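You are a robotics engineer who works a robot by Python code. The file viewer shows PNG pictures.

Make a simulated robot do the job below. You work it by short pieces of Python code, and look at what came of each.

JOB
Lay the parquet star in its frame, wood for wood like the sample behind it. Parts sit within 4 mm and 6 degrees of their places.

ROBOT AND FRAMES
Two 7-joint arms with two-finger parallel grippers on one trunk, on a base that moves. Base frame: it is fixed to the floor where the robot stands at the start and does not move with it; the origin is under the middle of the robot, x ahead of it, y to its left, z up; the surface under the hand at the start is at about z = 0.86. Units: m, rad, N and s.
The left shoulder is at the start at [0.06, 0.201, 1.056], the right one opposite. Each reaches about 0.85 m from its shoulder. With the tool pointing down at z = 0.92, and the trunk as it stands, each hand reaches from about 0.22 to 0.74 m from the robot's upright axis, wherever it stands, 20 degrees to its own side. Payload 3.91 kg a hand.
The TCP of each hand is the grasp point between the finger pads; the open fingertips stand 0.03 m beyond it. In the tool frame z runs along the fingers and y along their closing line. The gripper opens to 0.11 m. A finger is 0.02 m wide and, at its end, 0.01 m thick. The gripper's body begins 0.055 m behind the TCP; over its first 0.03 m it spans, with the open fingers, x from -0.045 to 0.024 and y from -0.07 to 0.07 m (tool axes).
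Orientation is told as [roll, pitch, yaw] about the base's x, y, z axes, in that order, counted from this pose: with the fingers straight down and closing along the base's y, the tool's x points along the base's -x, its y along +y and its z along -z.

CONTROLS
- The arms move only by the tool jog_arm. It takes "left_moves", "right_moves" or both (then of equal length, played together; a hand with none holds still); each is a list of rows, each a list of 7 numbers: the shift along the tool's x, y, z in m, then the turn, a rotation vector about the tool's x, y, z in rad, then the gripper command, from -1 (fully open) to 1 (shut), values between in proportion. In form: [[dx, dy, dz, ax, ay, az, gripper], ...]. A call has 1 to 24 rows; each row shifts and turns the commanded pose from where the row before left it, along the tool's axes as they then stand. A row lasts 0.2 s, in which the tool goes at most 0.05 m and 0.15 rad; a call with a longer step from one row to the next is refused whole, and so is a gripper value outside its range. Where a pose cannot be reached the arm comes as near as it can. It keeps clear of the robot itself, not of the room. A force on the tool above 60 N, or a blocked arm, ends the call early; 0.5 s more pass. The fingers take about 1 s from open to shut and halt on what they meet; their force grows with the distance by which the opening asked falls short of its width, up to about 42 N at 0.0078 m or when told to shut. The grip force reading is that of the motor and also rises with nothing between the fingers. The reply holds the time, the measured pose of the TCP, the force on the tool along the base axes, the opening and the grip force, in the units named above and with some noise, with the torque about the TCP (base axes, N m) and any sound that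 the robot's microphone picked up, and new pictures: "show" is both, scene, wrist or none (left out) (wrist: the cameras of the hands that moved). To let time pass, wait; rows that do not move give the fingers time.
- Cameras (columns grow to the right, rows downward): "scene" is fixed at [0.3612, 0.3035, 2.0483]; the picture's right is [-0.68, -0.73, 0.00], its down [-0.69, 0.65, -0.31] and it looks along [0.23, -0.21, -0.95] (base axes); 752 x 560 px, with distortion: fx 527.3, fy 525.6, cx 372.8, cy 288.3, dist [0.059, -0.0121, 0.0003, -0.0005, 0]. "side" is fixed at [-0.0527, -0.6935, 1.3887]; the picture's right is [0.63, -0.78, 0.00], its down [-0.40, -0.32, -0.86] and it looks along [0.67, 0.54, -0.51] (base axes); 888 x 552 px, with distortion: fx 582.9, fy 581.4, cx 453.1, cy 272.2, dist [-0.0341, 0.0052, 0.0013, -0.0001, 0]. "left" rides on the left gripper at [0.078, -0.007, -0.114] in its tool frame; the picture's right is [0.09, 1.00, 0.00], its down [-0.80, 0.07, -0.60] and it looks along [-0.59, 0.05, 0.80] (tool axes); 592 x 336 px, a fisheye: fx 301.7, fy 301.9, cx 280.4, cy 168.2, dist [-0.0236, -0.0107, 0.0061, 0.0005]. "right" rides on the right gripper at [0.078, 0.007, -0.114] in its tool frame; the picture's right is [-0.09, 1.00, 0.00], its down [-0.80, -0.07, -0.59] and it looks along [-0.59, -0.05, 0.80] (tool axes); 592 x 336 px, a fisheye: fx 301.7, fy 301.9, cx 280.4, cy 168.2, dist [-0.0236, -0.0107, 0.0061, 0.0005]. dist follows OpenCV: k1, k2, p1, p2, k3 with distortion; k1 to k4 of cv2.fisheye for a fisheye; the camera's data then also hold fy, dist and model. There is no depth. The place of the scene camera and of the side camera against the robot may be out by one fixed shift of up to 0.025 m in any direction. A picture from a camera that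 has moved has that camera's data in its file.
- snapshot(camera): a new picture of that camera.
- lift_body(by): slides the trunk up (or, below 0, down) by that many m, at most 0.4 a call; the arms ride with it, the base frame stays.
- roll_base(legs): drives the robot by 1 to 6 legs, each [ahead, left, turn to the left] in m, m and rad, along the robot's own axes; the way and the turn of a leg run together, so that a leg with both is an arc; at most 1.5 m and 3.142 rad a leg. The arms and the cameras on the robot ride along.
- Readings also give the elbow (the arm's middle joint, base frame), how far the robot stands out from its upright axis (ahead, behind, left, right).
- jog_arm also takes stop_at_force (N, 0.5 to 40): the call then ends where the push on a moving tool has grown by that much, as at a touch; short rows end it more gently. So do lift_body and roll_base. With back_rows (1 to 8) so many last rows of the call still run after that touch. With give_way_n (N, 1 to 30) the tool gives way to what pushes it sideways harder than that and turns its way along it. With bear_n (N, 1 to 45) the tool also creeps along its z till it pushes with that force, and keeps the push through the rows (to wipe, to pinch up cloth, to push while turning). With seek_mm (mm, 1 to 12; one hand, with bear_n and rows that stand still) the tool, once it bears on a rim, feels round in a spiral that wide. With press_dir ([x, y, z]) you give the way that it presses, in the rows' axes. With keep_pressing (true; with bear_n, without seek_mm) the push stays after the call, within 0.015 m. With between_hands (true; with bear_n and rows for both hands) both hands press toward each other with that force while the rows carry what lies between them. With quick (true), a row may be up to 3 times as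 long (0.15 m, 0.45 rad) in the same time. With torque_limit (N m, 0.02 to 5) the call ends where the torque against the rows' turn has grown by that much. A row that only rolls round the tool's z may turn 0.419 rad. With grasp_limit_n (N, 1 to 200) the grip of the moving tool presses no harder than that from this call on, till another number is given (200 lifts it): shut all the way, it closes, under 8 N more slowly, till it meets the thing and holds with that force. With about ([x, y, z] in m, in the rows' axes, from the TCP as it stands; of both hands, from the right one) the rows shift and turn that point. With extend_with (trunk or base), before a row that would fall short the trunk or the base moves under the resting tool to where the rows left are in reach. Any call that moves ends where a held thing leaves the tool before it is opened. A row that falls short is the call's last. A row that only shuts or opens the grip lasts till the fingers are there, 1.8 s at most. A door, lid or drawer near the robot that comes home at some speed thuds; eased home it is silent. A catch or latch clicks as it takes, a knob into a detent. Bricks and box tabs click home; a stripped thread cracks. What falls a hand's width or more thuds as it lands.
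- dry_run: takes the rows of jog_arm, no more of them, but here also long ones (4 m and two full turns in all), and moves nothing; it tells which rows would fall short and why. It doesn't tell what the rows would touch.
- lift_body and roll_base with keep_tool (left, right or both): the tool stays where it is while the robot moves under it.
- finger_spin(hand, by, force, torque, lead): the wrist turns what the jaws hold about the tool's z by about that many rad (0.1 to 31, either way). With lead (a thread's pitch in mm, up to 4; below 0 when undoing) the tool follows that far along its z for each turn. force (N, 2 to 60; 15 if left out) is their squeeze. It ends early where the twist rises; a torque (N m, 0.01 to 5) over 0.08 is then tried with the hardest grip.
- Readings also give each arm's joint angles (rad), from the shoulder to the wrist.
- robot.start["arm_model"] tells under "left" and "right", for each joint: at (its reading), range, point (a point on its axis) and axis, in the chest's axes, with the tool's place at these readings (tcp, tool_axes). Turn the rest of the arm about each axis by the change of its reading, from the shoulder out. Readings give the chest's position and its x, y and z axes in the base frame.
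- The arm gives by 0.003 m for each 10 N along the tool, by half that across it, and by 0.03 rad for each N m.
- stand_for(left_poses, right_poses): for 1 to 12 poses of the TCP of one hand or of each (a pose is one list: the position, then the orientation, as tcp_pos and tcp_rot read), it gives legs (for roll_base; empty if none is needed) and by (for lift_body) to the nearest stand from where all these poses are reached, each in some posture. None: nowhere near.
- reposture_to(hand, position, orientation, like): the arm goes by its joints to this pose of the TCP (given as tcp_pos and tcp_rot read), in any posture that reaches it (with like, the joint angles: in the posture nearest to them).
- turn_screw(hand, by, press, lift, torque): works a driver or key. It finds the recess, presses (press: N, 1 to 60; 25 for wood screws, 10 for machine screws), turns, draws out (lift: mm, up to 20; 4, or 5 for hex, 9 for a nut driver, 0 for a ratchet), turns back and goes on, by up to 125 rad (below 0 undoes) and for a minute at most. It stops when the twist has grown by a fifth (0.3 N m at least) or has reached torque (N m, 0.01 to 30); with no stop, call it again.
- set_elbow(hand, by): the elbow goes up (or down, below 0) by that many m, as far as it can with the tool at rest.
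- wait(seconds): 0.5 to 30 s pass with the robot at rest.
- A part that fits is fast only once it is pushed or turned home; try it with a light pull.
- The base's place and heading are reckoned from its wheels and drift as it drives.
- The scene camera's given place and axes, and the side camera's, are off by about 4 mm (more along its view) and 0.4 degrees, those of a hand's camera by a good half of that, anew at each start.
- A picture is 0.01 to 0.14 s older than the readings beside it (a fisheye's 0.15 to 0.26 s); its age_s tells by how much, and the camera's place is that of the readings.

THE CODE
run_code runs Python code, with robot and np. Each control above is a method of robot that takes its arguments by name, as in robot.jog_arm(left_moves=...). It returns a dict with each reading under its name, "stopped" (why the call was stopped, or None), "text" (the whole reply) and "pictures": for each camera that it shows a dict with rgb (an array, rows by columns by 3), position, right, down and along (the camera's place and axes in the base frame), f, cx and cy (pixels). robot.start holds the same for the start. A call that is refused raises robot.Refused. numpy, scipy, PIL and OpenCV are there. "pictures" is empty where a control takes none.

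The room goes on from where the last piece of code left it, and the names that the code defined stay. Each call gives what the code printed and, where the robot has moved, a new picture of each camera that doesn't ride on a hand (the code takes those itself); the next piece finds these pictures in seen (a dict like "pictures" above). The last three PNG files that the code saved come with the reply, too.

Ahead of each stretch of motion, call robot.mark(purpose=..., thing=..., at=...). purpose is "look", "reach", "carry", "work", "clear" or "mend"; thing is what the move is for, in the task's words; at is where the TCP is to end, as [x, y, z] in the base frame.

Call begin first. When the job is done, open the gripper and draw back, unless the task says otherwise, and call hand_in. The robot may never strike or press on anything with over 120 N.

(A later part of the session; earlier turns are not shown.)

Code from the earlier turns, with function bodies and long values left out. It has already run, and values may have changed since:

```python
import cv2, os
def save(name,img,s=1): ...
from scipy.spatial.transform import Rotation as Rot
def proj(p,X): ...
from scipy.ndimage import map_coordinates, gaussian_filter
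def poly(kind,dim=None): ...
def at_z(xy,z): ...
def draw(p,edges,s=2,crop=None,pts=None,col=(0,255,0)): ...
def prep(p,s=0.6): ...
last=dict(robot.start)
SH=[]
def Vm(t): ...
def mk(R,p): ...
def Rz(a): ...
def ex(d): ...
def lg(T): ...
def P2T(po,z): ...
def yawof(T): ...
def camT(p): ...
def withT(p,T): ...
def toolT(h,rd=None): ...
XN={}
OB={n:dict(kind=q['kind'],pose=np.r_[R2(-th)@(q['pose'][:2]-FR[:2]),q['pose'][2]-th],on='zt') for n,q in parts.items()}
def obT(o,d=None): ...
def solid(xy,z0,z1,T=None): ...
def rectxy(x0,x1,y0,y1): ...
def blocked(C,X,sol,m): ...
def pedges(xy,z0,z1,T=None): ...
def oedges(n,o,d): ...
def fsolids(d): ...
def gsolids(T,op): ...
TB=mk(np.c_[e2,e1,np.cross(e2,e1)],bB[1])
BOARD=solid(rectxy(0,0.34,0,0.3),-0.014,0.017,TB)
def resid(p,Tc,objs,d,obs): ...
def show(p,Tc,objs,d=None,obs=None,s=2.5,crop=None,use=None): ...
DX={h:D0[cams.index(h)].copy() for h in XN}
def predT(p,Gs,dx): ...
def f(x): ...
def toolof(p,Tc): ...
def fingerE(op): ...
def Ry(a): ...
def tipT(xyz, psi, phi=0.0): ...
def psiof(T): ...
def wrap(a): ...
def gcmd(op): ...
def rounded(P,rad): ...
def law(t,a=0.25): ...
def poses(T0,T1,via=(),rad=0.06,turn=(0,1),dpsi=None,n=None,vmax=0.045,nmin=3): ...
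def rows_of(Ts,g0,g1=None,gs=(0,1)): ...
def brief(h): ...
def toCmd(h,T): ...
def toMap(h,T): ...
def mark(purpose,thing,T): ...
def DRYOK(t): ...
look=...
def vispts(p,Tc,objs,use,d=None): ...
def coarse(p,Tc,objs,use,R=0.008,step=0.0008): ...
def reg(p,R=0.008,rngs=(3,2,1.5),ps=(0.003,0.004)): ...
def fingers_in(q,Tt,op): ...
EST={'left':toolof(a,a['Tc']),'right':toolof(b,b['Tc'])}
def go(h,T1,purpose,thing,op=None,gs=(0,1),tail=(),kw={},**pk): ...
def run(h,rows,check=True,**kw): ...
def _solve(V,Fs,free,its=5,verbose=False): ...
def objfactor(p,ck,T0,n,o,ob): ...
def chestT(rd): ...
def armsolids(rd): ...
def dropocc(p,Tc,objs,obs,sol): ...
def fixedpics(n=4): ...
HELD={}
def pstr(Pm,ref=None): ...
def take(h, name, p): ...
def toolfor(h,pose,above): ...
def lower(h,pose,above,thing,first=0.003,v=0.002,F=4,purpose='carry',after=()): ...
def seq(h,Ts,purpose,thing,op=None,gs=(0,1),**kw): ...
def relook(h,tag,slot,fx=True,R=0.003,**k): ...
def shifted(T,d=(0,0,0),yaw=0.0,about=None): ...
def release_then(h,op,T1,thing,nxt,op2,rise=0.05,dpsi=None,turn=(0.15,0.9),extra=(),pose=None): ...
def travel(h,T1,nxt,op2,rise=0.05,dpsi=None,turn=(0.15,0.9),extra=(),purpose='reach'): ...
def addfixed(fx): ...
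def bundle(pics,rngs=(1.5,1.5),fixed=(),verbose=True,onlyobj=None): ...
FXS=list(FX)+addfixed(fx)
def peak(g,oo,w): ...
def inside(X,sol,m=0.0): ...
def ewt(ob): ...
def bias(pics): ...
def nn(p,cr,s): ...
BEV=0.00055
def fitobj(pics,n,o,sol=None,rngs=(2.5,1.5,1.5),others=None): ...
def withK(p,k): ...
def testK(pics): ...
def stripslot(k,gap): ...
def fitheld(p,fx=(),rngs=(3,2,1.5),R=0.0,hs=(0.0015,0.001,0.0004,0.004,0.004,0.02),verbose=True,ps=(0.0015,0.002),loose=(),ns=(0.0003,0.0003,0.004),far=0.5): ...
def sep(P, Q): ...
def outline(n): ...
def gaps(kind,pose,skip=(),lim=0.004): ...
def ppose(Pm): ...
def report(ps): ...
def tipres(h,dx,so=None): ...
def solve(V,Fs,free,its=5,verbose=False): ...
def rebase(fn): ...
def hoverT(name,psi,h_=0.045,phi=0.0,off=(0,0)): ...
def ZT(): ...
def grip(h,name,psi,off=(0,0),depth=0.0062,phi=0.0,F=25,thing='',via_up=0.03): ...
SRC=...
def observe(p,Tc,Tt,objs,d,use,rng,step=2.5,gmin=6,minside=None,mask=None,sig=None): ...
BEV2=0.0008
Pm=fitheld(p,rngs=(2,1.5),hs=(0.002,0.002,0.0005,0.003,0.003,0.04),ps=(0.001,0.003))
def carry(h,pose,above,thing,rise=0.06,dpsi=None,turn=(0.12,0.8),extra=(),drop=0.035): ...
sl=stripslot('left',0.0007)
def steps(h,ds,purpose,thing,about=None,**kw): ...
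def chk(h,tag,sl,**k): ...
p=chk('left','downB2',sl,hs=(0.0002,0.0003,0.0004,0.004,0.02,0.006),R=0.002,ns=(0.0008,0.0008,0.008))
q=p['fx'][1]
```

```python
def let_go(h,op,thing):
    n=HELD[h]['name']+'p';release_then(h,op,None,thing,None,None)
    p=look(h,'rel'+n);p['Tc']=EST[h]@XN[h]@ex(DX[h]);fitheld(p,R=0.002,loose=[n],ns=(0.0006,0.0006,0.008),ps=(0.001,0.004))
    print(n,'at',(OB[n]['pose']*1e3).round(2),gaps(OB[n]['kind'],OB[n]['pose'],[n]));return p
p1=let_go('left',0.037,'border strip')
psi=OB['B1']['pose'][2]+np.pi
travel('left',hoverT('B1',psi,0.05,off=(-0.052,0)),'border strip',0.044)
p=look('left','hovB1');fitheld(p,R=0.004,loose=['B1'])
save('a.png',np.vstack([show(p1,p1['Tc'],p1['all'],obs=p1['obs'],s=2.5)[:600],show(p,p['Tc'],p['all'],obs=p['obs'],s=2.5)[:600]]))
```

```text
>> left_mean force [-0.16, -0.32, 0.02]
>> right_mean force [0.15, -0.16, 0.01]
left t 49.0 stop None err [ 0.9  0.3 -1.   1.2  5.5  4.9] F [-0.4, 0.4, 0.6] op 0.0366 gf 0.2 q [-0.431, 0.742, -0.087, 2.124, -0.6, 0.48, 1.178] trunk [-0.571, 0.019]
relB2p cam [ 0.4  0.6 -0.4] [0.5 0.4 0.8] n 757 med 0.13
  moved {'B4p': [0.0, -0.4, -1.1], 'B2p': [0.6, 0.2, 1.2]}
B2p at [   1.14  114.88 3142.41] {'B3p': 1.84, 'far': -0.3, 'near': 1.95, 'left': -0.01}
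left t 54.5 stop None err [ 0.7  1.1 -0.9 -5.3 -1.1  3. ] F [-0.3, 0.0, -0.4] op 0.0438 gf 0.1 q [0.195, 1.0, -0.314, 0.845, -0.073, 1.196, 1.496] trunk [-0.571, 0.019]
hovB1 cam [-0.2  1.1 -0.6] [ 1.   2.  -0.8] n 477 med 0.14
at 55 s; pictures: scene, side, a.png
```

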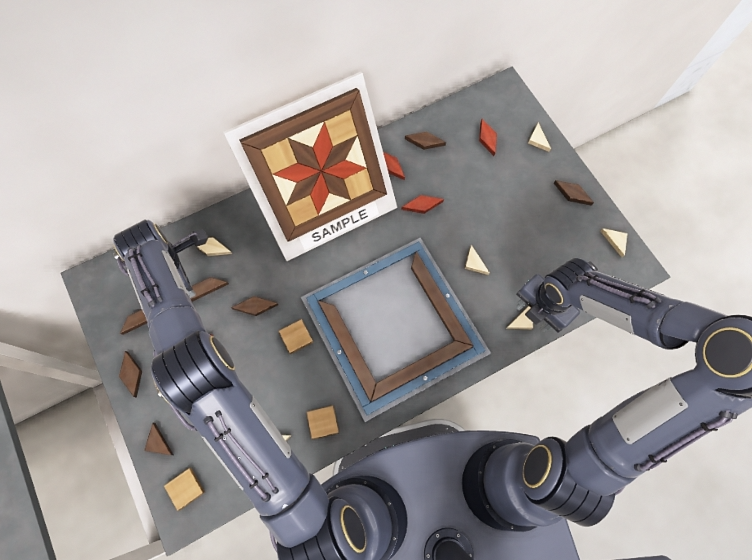

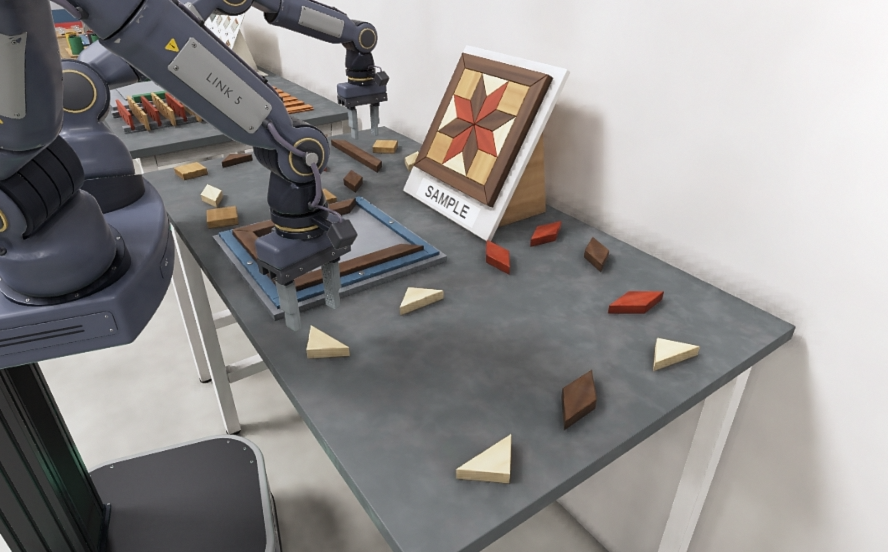

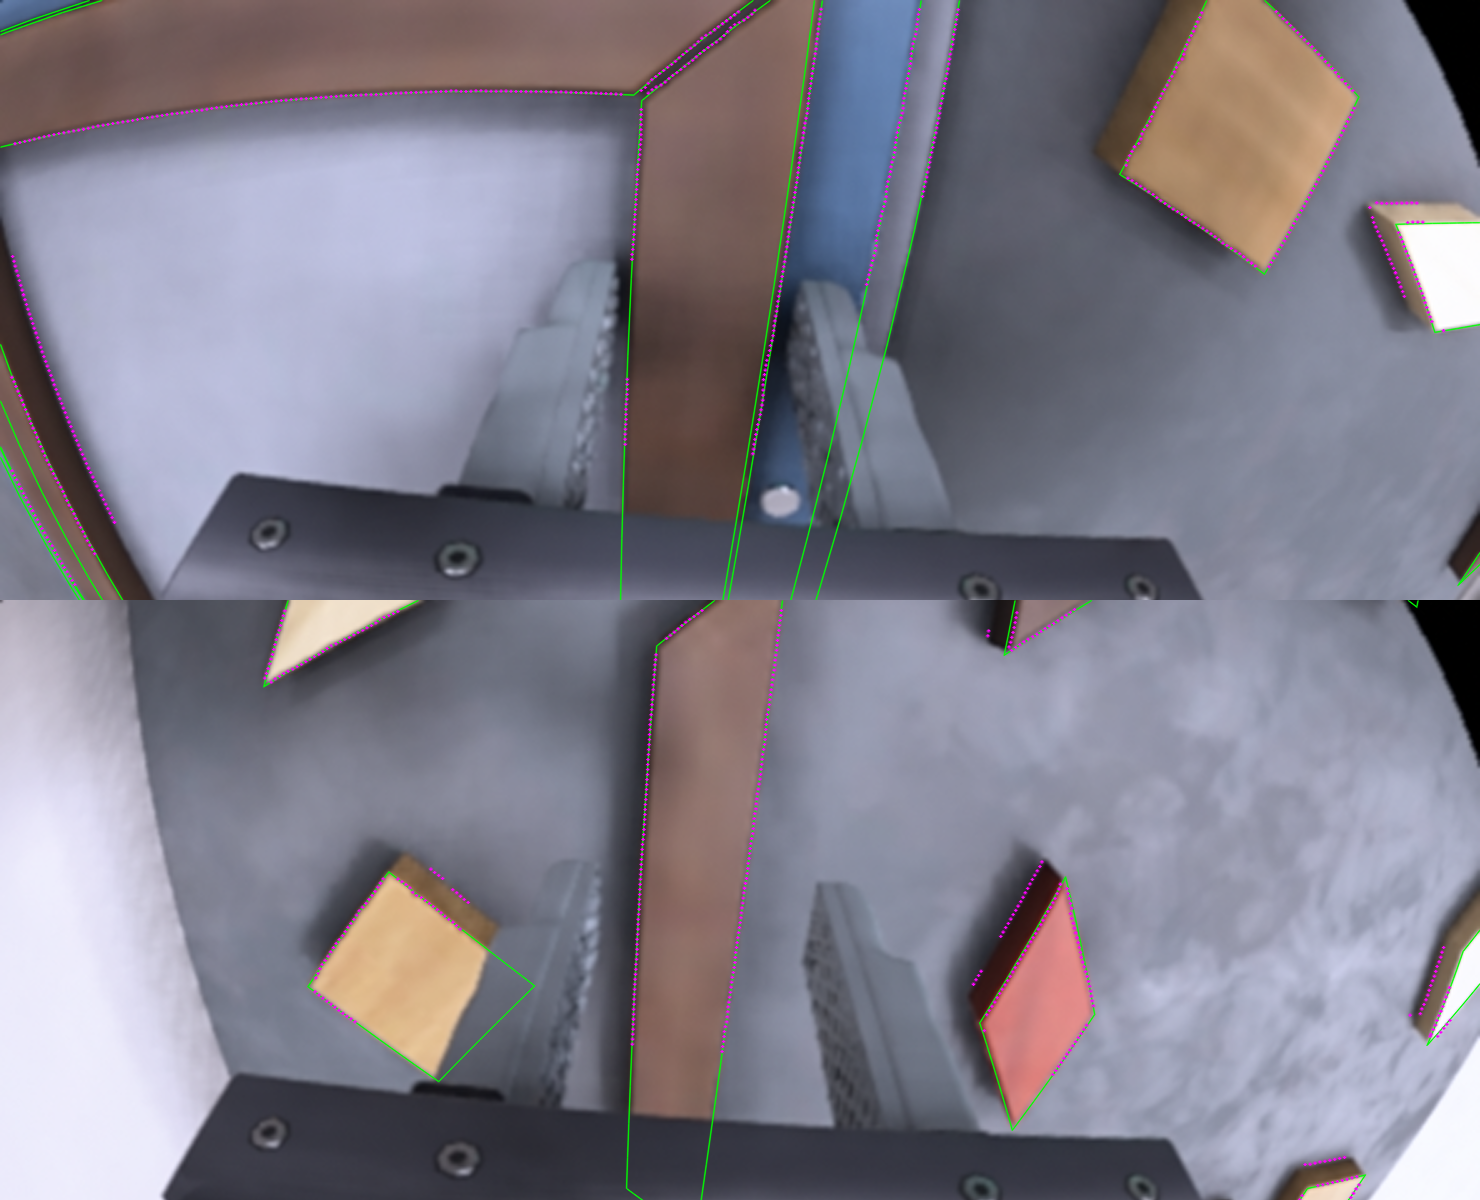

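```python
p=grip('left','B1',OB['B1']['pose'][2]+np.pi,off=(-0.052,0),depth=0.0065,F=35,thing='border strip')
def boxpts(lo,hi,step=0.008):
    g=[np.linspace(a_,b_,max(2,int((b_-a_)/step)+1)) for a_,b_ in zip(lo,hi)];return np.stack(np.meshgrid(*g,indexing='ij'),-1).reshape(-1,3)
def handpts(op):
    an=np.linspace(0,2*np.pi,16,endpoint=False)
    L=[boxpts([-0.023,-0.058,-0.102],[0.023,0.058,-0.055]),boxpts([-0.05,-0.022,-0.11],[-0.02,0.022,-0.06]),boxpts([0.06,-0.028,-0.14],[0.102,0.028,-0.095])]
    L+=[np.c_[r_*np.cos(an),r_*np.sin(an),np.full(16,z)] for r_,z in [(0.036,-0.11),(0.036,-0.13),(0.04,-0.15),(0.055,-0.17),(0.065,-0.19),(0.065,-0.22),(0.05,-0.245)]]
    for s in (1,-1):
        y=sorted([s*op/2,s*(op/2+0.01)]);L.append(boxpts([-0.01,y[0],0],[0.01,y[1],0.03]));y=sorted([s*op/2,s*(op/2+0.017)]);L.append(boxpts([-0.012,y[0],-0.055],[0.012,y[1],0]))
    return np.vstack(L)
def boarddist(X):
    Y=(X-TB[:3,3])@TB[:3,:3];out=[]
    for lo,hi in [([0,0,-0.014],[0.34,0.3,0.001]),([0.06,0.02,0],[0.325,0.28,0.018]),([0.04,0.03,-0.15],[0.26,0.27,0])]:
        out.append(np.linalg.norm(np.maximum(np.maximum(np.array(lo)-Y,Y-np.array(hi)),0),axis=1).min())
    return min(out)
def clearance(h,Ts,op=None):
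    Pn=handpts(last[h+'_opening'] if op is None else op)
    if h in HELD:
        pl=poly(HELD[h]['kind']);H=HELD[h]['H'];Pn=np.vstack([Pn]+[at_z(pl,z)@H[:3,:3].T+H[:3,3] for z in (0,0.016)])
    return np.array([boarddist(Pn@T[:3,:3].T+T[:3,3]) for T in Ts])
print(TB.round(3))
sl=stripslot('far',-0.002);T1=toolfor('left',sl,0.022);a_=EST['left'][:3,3];b_=T1[:3,3];z=a_[2]+0.065
Ts=poses(EST['left'],T1,via=[[a_[0],a_[1],z],[0.06,0.26,z],[b_[0],b_[1],z]],rad=[0.04,0.12,0.022],turn=(0.1,0.86),dpsi=-np.pi+wrap(psiof(T1)-psiof(EST['left'])+np.pi),vmax=0.036)
print(len(Ts),(clearance('left',Ts)*1e3).round())
```

```text
left t 56.7 stop None err [ 0.4  2.9 -1.5 -3.3 -2.1  3.6] F [-0.2, -0.5, 0.8] op 0.0283 gf 32.9 q [0.232, 1.089, -0.307, 0.846, -0.061, 1.096, 1.489] trunk [-0.571, 0.019]
gripB1 cam [-0.4  0.   0.3] [-0.6 -0.5 -0.9] n 366 med 0.19
  held d [0.   0.01 0.16] [ 0.  -0.5 -0.3] sd [0.15 0.33 0.38 3.   2.82 3.7 ] n 114
tool-aim [-0.5 -0.1  0.5] moved by the grip: xy [-0.16  0.57] mm yaw -5.1 mrad, -11.8 over floor, tilt [-0.5  0.1] tip in part [52.71 -0.04  9.94] op 0.0283
[[ 0.51  -0.011 -0.86   0.26 ]
 [-0.005  1.    -0.016 -0.148]
 [ 0.86   0.012  0.51   0.869]
 [ 0.     0.     0.     1.   ]]
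33 [117. 117. 118. 119. 121. 125. 134. 148. 154. 155. 158. 163. 163. 167. 156. 124.  92.  66.  40.  27.  38.  54.  71.  88. 106. 124. 139. 137. 133. 126. 118. 114. 113.]
at 57 s; pictures: scene, side
```

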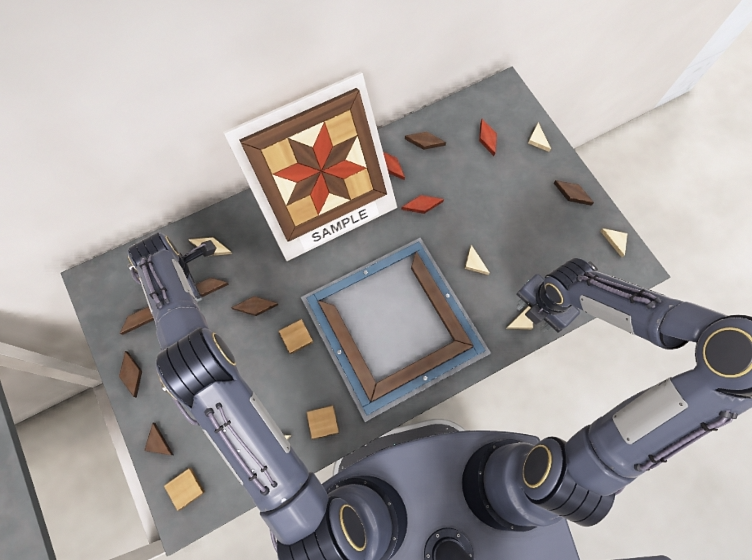

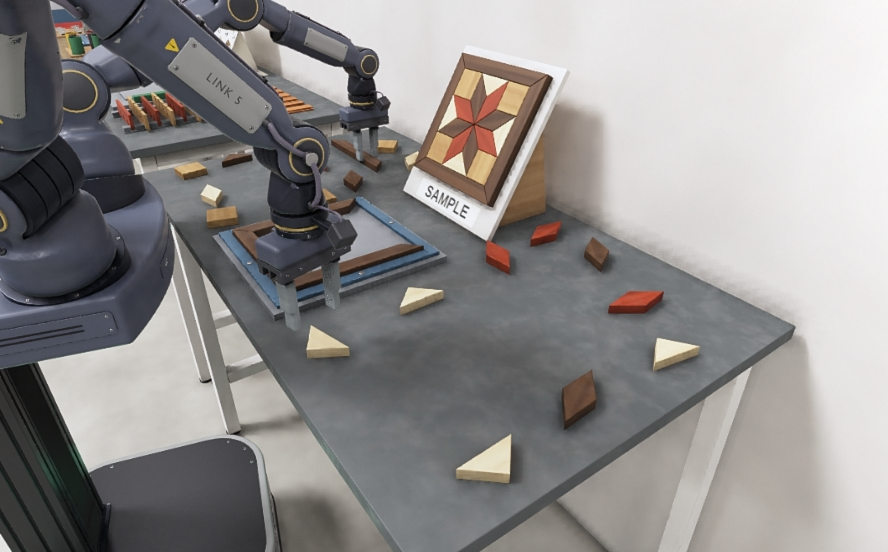

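```python
Ts=poses(EST['left'],T1,via=[[a_[0],a_[1],z],[0.01,0.30,z],[b_[0],b_[1],z]],rad=[0.035,0.12,0.022],turn=(0.08,0.84),dpsi=-np.pi+wrap(psiof(T1)-psiof(EST['left'])+np.pi),vmax=0.04)
cl=clearance('left',Ts);print(len(Ts),(cl*1e3).round());print([(round((T[2,3]-Ts[0][2,3])*1e3),round(np.degrees(psiof(T)))) for T in Ts])
if cl.min()>0.035:
    seq('left',Ts,'carry','border strip')
    p=relook('left','overB1',sl,hs=(0.0004,0.0005,0.0005,0.004,0.015,0.01),R=0.004,ns=(0.0006,0.0006,0.005));print(gaps('B',ppose(EST['left']@HELD['left']['H'])))
    for n in ['B4p','B3p','B2p']: print(n,OB[n]['pose']*1e3,gaps('B',OB[n]['pose'],[n]))
    save('a.png',np.vstack([show(p,p['Tc'],p['all'],obs=p['obs'],s=2.5)[:600],draw(p,[],2.5)[:600]]))
    q=p['fx'][0];save('b.png',np.hstack([show(q,q['Tc'],p['all'],obs=q['obs'],s=5,crop=(290,450,220,360),use=['F','held','B4p','B2p']),draw(q,[],5,(290,450,220,360))]))
```

```text
33 [117. 117. 118. 120. 123. 132. 148. 165. 170. 175. 184. 190. 196. 197. 171. 145. 122.  98.  75.  73.  83.  96. 108. 121. 136. 151. 150. 143. 137. 128. 119. 114. 113.]
[(0, 90), (3, 90), (12, 90), (28, 90), (47, 86), (61, 80), (65, 72), (65, 63), (65, 55), (65, 47), (65, 39), (65, 31), (65, 22), (65, 14), (65, 6), (65, -2), (65, -10), (65, -19), (65, -27), (65, -35), (65, -43), (65, -52), (65, -60), (65, -68), (65, -76), (65, -84), (65, -89), (65, -90), (65, -90), (60, -90), (46, -90), (37, -90), (34, -90)]
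left t 64.4 stop None err [-0.3 -1.2 -0.3  1.3  2.2 -0.7] F [0.6, -0.4, -0.7] op 0.0283 gf 32.2 q [-0.094, 0.993, 0.297, 1.412, -0.721, 0.995, -0.559] trunk [-0.571, 0.019]
overB1 cam [ 0.  -1.6  0.8] [-0.3  3.3 -1. ] n 595 med 0.13
  moved {'B3p': [-0.2, -0.0, 0.3], 'B2p': [-0.7, 0.3, -0.3]}
  held d [ 0.61 -0.02  0.93] [-0.6  0.   0.2] sd [0.15 0.21 0.32 3.87 4.27 2.36] n 122
xy [ 2.93 -1.81] mm yaw 4.0 mrad, 21.3 over floor, tilt [-0.4 -0.5]
{'B4p': 2.89, 'far': -5.44, 'left': 2.58, 'right': -0.92}
B4p [   0.63380374 -115.0075592     4.32985717] {'B3p': 0.38, 'far': 0.13, 'near': 1.52, 'right': -0.59}
B3p [ -114.00466475    -0.94169765 -1568.10220017] {'B4p': 0.38, 'B2p': 1.72, 'near': 0.62, 'left': 1.81, 'right': -0.16}
B2p [   0.40528826  115.18957468 3142.10622045] {'B3p': 1.72, 'far': 0.43, 'near': 1.22, 'left': -0.28}
at 64 s; pictures: scene, side, a.png, b.png
```

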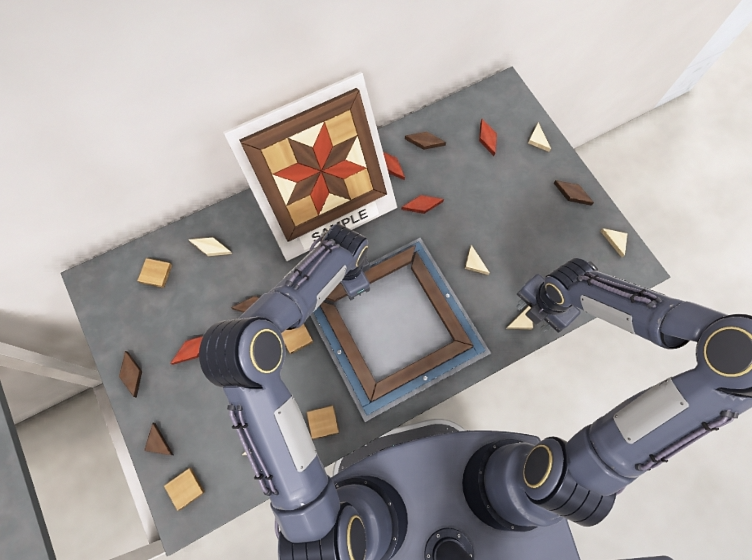

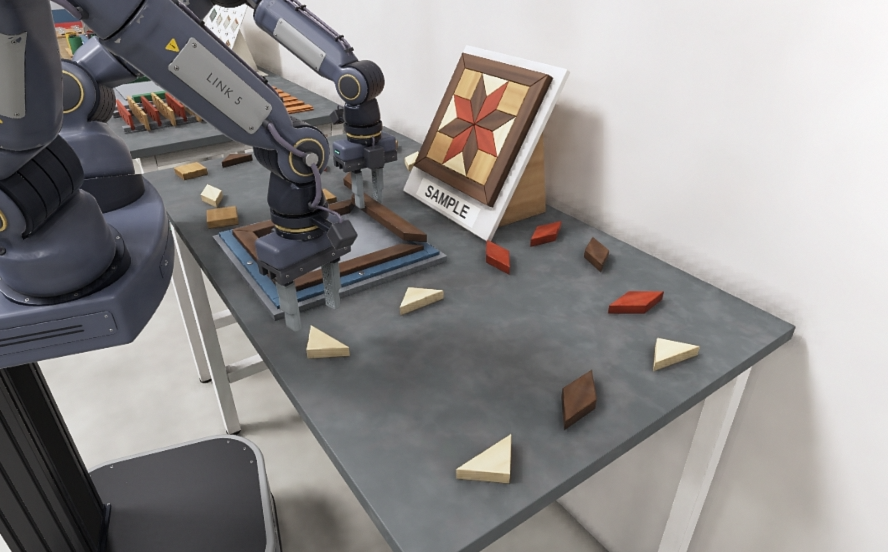

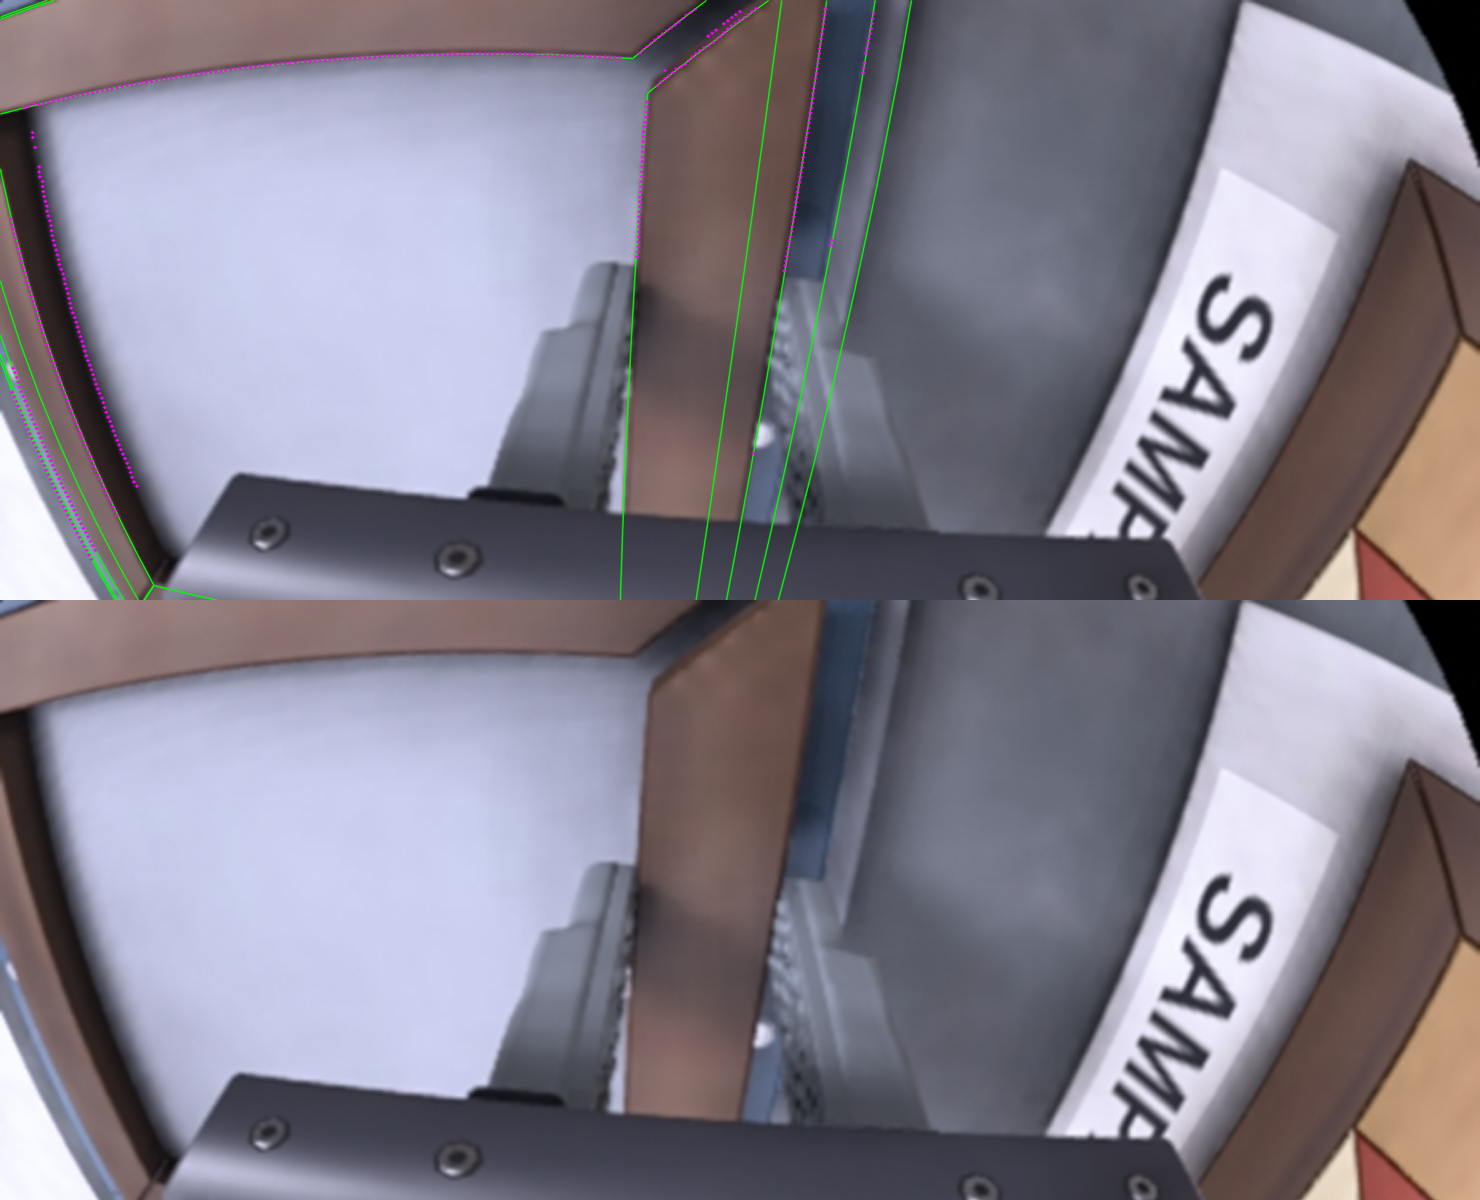

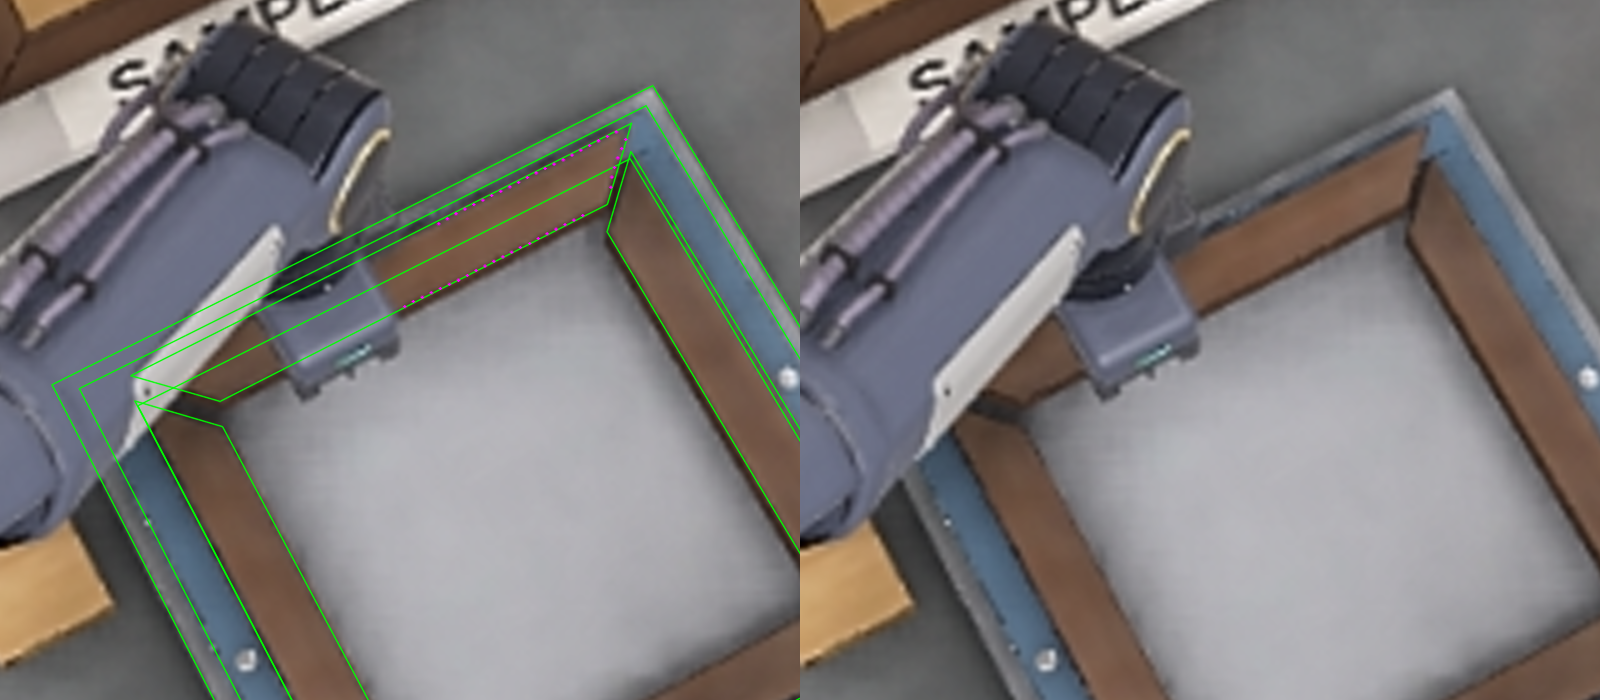

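```python
HELD['left']['H'][0,3]-=0.0004;HELD['left']['H'][2,3]-=0.0005
sl=stripslot('far',0.0007);c=(EST['left']@HELD['left']['H'])[:3,3];print(pstr(EST['left']@HELD['left']['H'],sl))
steps('left',[(-1.2,1.2,-1,-2),(-2.6,2.2,-3,-4),(-2.8,2.2,-6,-4),(-3,2.2,-8,-4),(-4.5,2.2,-8.6,-4),(-5.5,2.2,-9.2,-4),(-5.7,2.2,-10.2,-4),(-5.7,2.2,-11.2,-4)],'carry','border strip',about=c,stop_at_force=5)
p=chk('left','lowB1',sl,hs=(0.0002,0.0003,0.0004,0.004,0.015,0.006),R=0.002,ns=(0.0006,0.0006,0.005))
for n in ['B4p','B3p','B2p']: print(n,OB[n]['pose']*1e3,gaps('B',OB[n]['pose'],[n]))
save('a.png',np.vstack([draw(p,[],6,(110,380,0,115)),show(p,p['Tc'],p['all'],s=6,crop=(110,380,0,115),obs=p['obs'])]))
q=p['fx'][1];save('b.png',np.hstack([show(q,q['Tc'],p['all'],obs=q['obs'],s=8,crop=(345,450,185,275),use=['F','held','B4p']),draw(q,[],8,(345,450,185,275))]))
```

```text
xy [ 5.63 -2.21] mm yaw 4.0 mrad, 21.8 over floor, tilt [-0.4 -0.5]
left t 66.3 stop None err [ 0.6  0.1 -2.6  1.3  5.2  3.3] F [-0.1, -0.9, -0.7] op 0.0283 gf 32.9 q [-0.093, 0.998, 0.288, 1.44, -0.733, 0.965, -0.55] trunk [-0.571, 0.019]
lowB1 cam [1.3 0.2 0.8] [ 0.2  2.  -1.2] n 596 med 0.14
  moved {'B2p': [0.0, -0.2, 1.0]}
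  held d [ 0.42 -0.    0.31] [-0.3 -4.5  0.3] sd [0.13 0.18 0.28 3.9  4.05 2.04] n 112
xy [0.04 0.68] mm yaw -4.2 mrad, 10.7 over floor, tilt [-1.   2.9]
  gaps {'B4p': -0.11, 'B2p': 0.31, 'far': 0.11, 'left': 0.21, 'right': 1.44} tool-aim [0.3  0.21 0.45] [ 1.2 -0.3 -3.9] tq [0.01, -0.02, 0.02]
B4p [   0.63380374 -115.0075592     4.32985717] {'B3p': 0.37, 'far': 0.13, 'near': 1.52, 'right': -0.59}
B3p [ -114.05099969    -0.94126595 -1567.28653904] {'B4p': 0.37, 'B2p': 1.62, 'near': 0.47, 'left': 1.82, 'right': -0.17}
B2p [   0.40553956  115.01724124 3143.14878331] {'B3p': 1.62, 'far': 0.44, 'near': 1.21, 'left': -0.24}
at 66 s; pictures: scene, side, a.png, b.png
```

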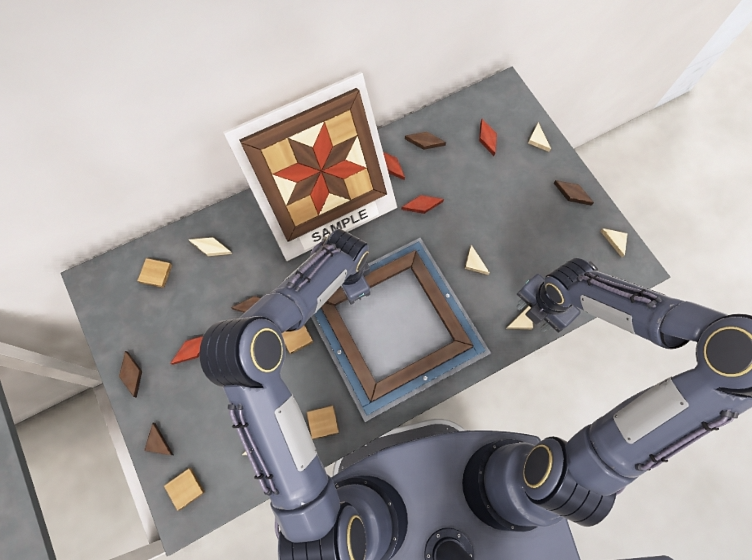

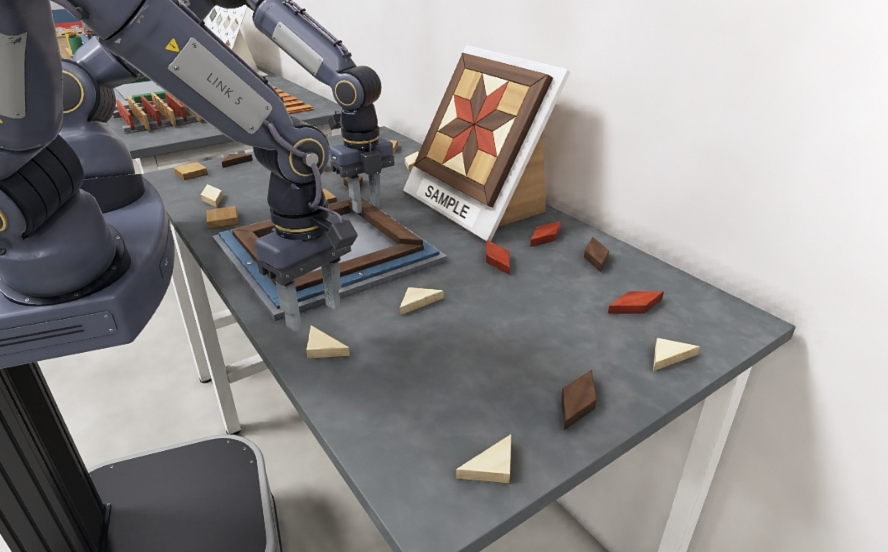

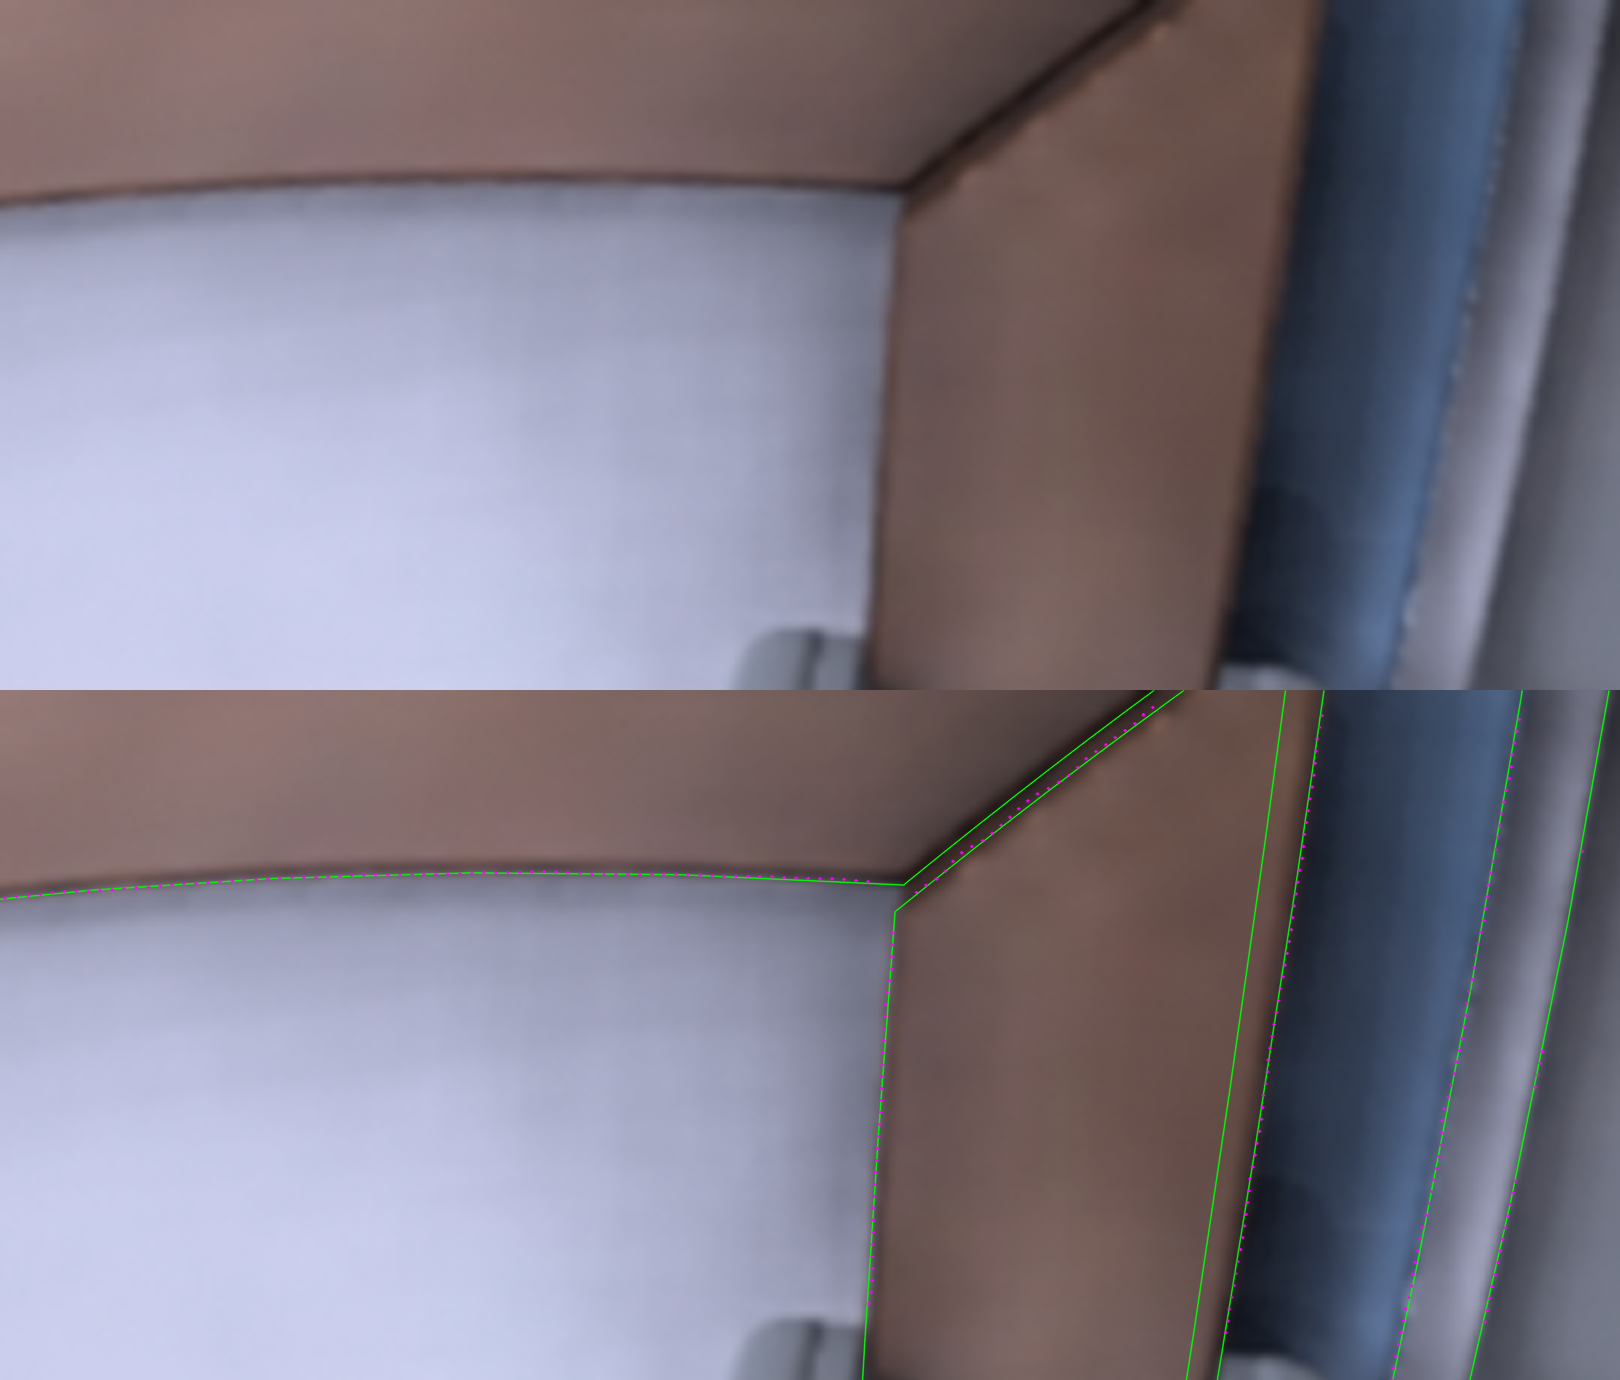

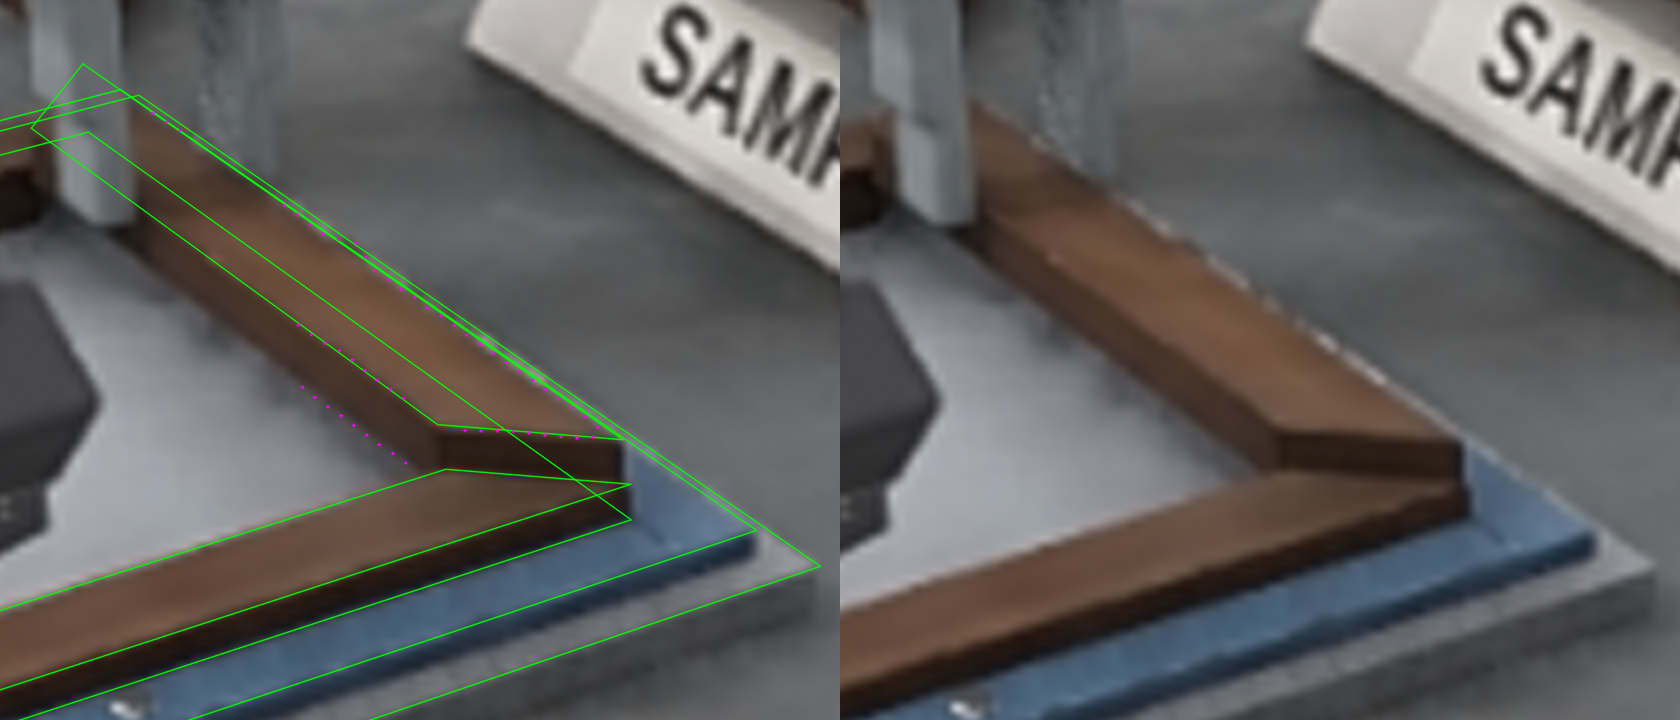

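```python
c=(EST['left']@HELD['left']['H'])[:3,3]
steps('left',[(-0.25,-0.35,-0.7,1.5),(-0.35,-0.5,-1.8,2.5),(-0.35,-0.5,-3.5,2.5),(-0.35,-0.5,-5.5,2.5),(-0.35,-0.5,-7.5,2.5),(0,-0.5,-9,3),(0.6,-0.5,-9.8,4)],'carry','border strip',about=c,stop_at_force=4)
p=chk('left','downB1',sl,hs=(0.0002,0.0003,0.0004,0.004,0.02,0.006),R=0.002,ns=(0.0006,0.0006,0.005))
q=p['fx'][1];save('b.png',np.hstack([show(q,q['Tc'],p['all'],obs=q['obs'],s=8,crop=(345,450,185,275),use=['F','held','B4p']),draw(q,[],8,(345,450,185,275))]))
```

```text
left t 68.1 stop None err [ 0.4 -1.3 -2.1  2.3  6.2  1.3] F [-0.7, 0.5, -0.2] op 0.0283 gf 32.2 q [-0.093, 1.018, 0.278, 1.44, -0.74, 0.944, -0.541] trunk [-0.571, 0.019]
downB1 cam [ 2.3  0.9 -0.1] [-0.1  1.1 -2.1] n 598 med 0.14
  moved {'B3p': [0.2, 0.0, 1.9], 'B2p': [-0.8, 0.1, 2.6]}
  held d [ 0.21 -0.06  0.02] [-0.6 -0.4  0.7] sd [0.13 0.17 0.28 3.91 4.25 2.  ] n 112
xy [-0.08  1.39] mm yaw -3.0 mrad, 0.3 over floor, tilt [-1.9  2.6]
  gaps {'B4p': 0.44, 'B2p': 0.4, 'far': 0.4, 'left': -0.52, 'right': 2.17} tool-aim [-0.57  0.97 -0.57] [ 0.7 -0.2 -2. ] tq [0.04, -0.01, 0.03]
at 68 s; pictures: scene, side, b.png
```

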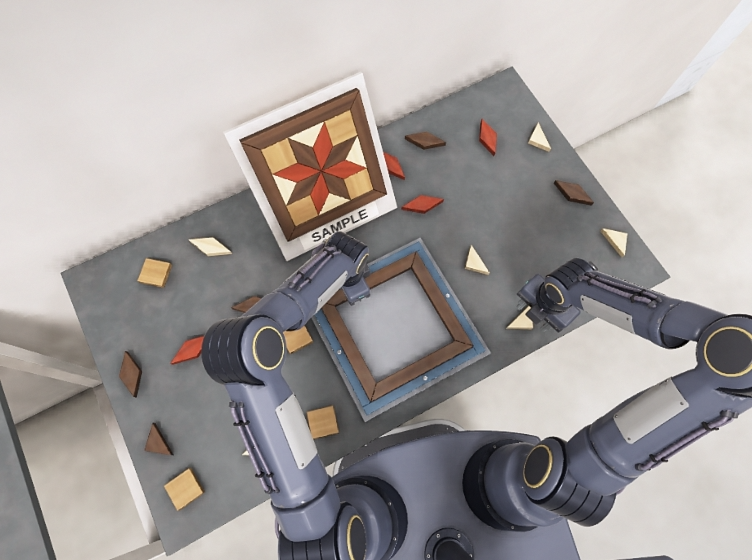

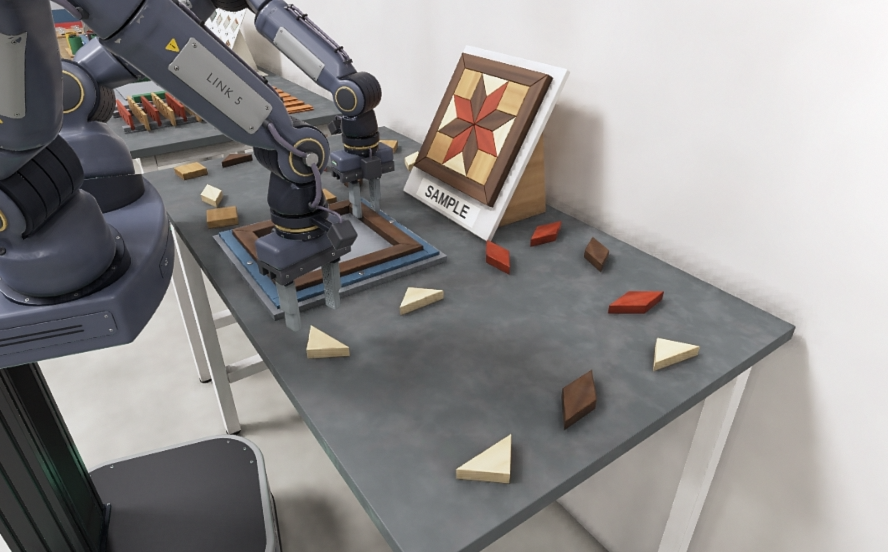

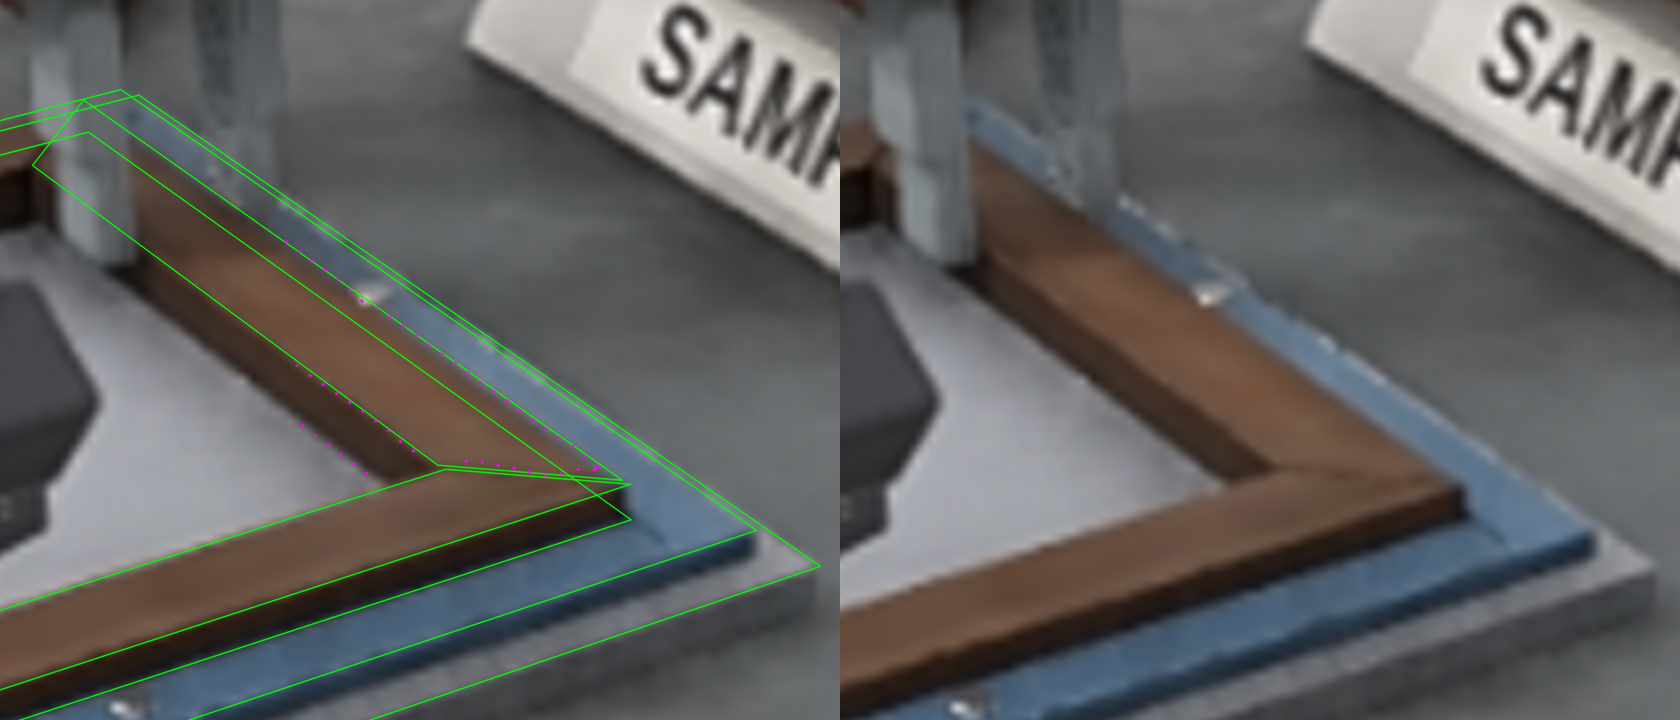

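```python
p1=let_go('left',0.037,'border strip')
def topview(p,n,N=120,half=0.034):
    T=obT(OB[n]);g=np.linspace(half,-half,N);a_,b_=np.meshgrid(g,g,indexing='ij')
    X=np.stack([a_,b_,np.full_like(a_,0.016)],-1)@T[:3,:3].T+T[:3,3];uv=proj(withT(p,p['Tc']),X).astype(np.float32)
    return cv2.remap(p['rgb'],uv[...,0],uv[...,1],cv2.INTER_CUBIC)
byt={p['tag']+p['hand'][0]:p for p in SH};row=[]
for n,t_ in [('S1','hovB1l'),('S2','stand1l'),('S3','hovB2cl'),('S4','downB2l')]:
    im=topview(byt[t_],n,240).astype(float);im2=topview(FXS[2],n,240).astype(float)
    enh=lambda im:np.clip((im-im[60:180,60:180].mean((0,1)))*4+150,0,255).astype(np.uint8)
    row.append(np.vstack([enh(im),enh(im2)]));print(n,np.degrees(OB[n]['pose'][2]).round(1))
save('a.png',np.hstack(row),1.5)
```

```text
>> left_mean force [-0.24, 0.04, -0.15]
>> right_mean force [0.21, -0.12, 0.02]
left t 68.9 stop None err [ 1.  -0.9 -2.3  3.3  6.2 -1.7] F [0.3, 0.3, 0.2] op 0.0367 gf 0.0 q [-0.093, 1.018, 0.278, 1.436, -0.738, 0.948, -0.541] trunk [-0.571, 0.019]
relB1p cam [-0.4 -0.3 -0.1] [ 1.  -0.4  4.6] n 564 med 0.13
  moved {'B2p': [-0.2, 0.1, -3.4], 'B1p': [0.1, -0.2, 5.6]}
B1p at [ 114.28    1.14 1573.43] {'B4p': 0.89, 'B2p': 0.22, 'far': 0.35, 'left': -0.36, 'right': 2.01}
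S1 -40.2
S2 -89.5
S3 -82.7
S4 -104.7
at 69 s; pictures: scene, side, a.png
```

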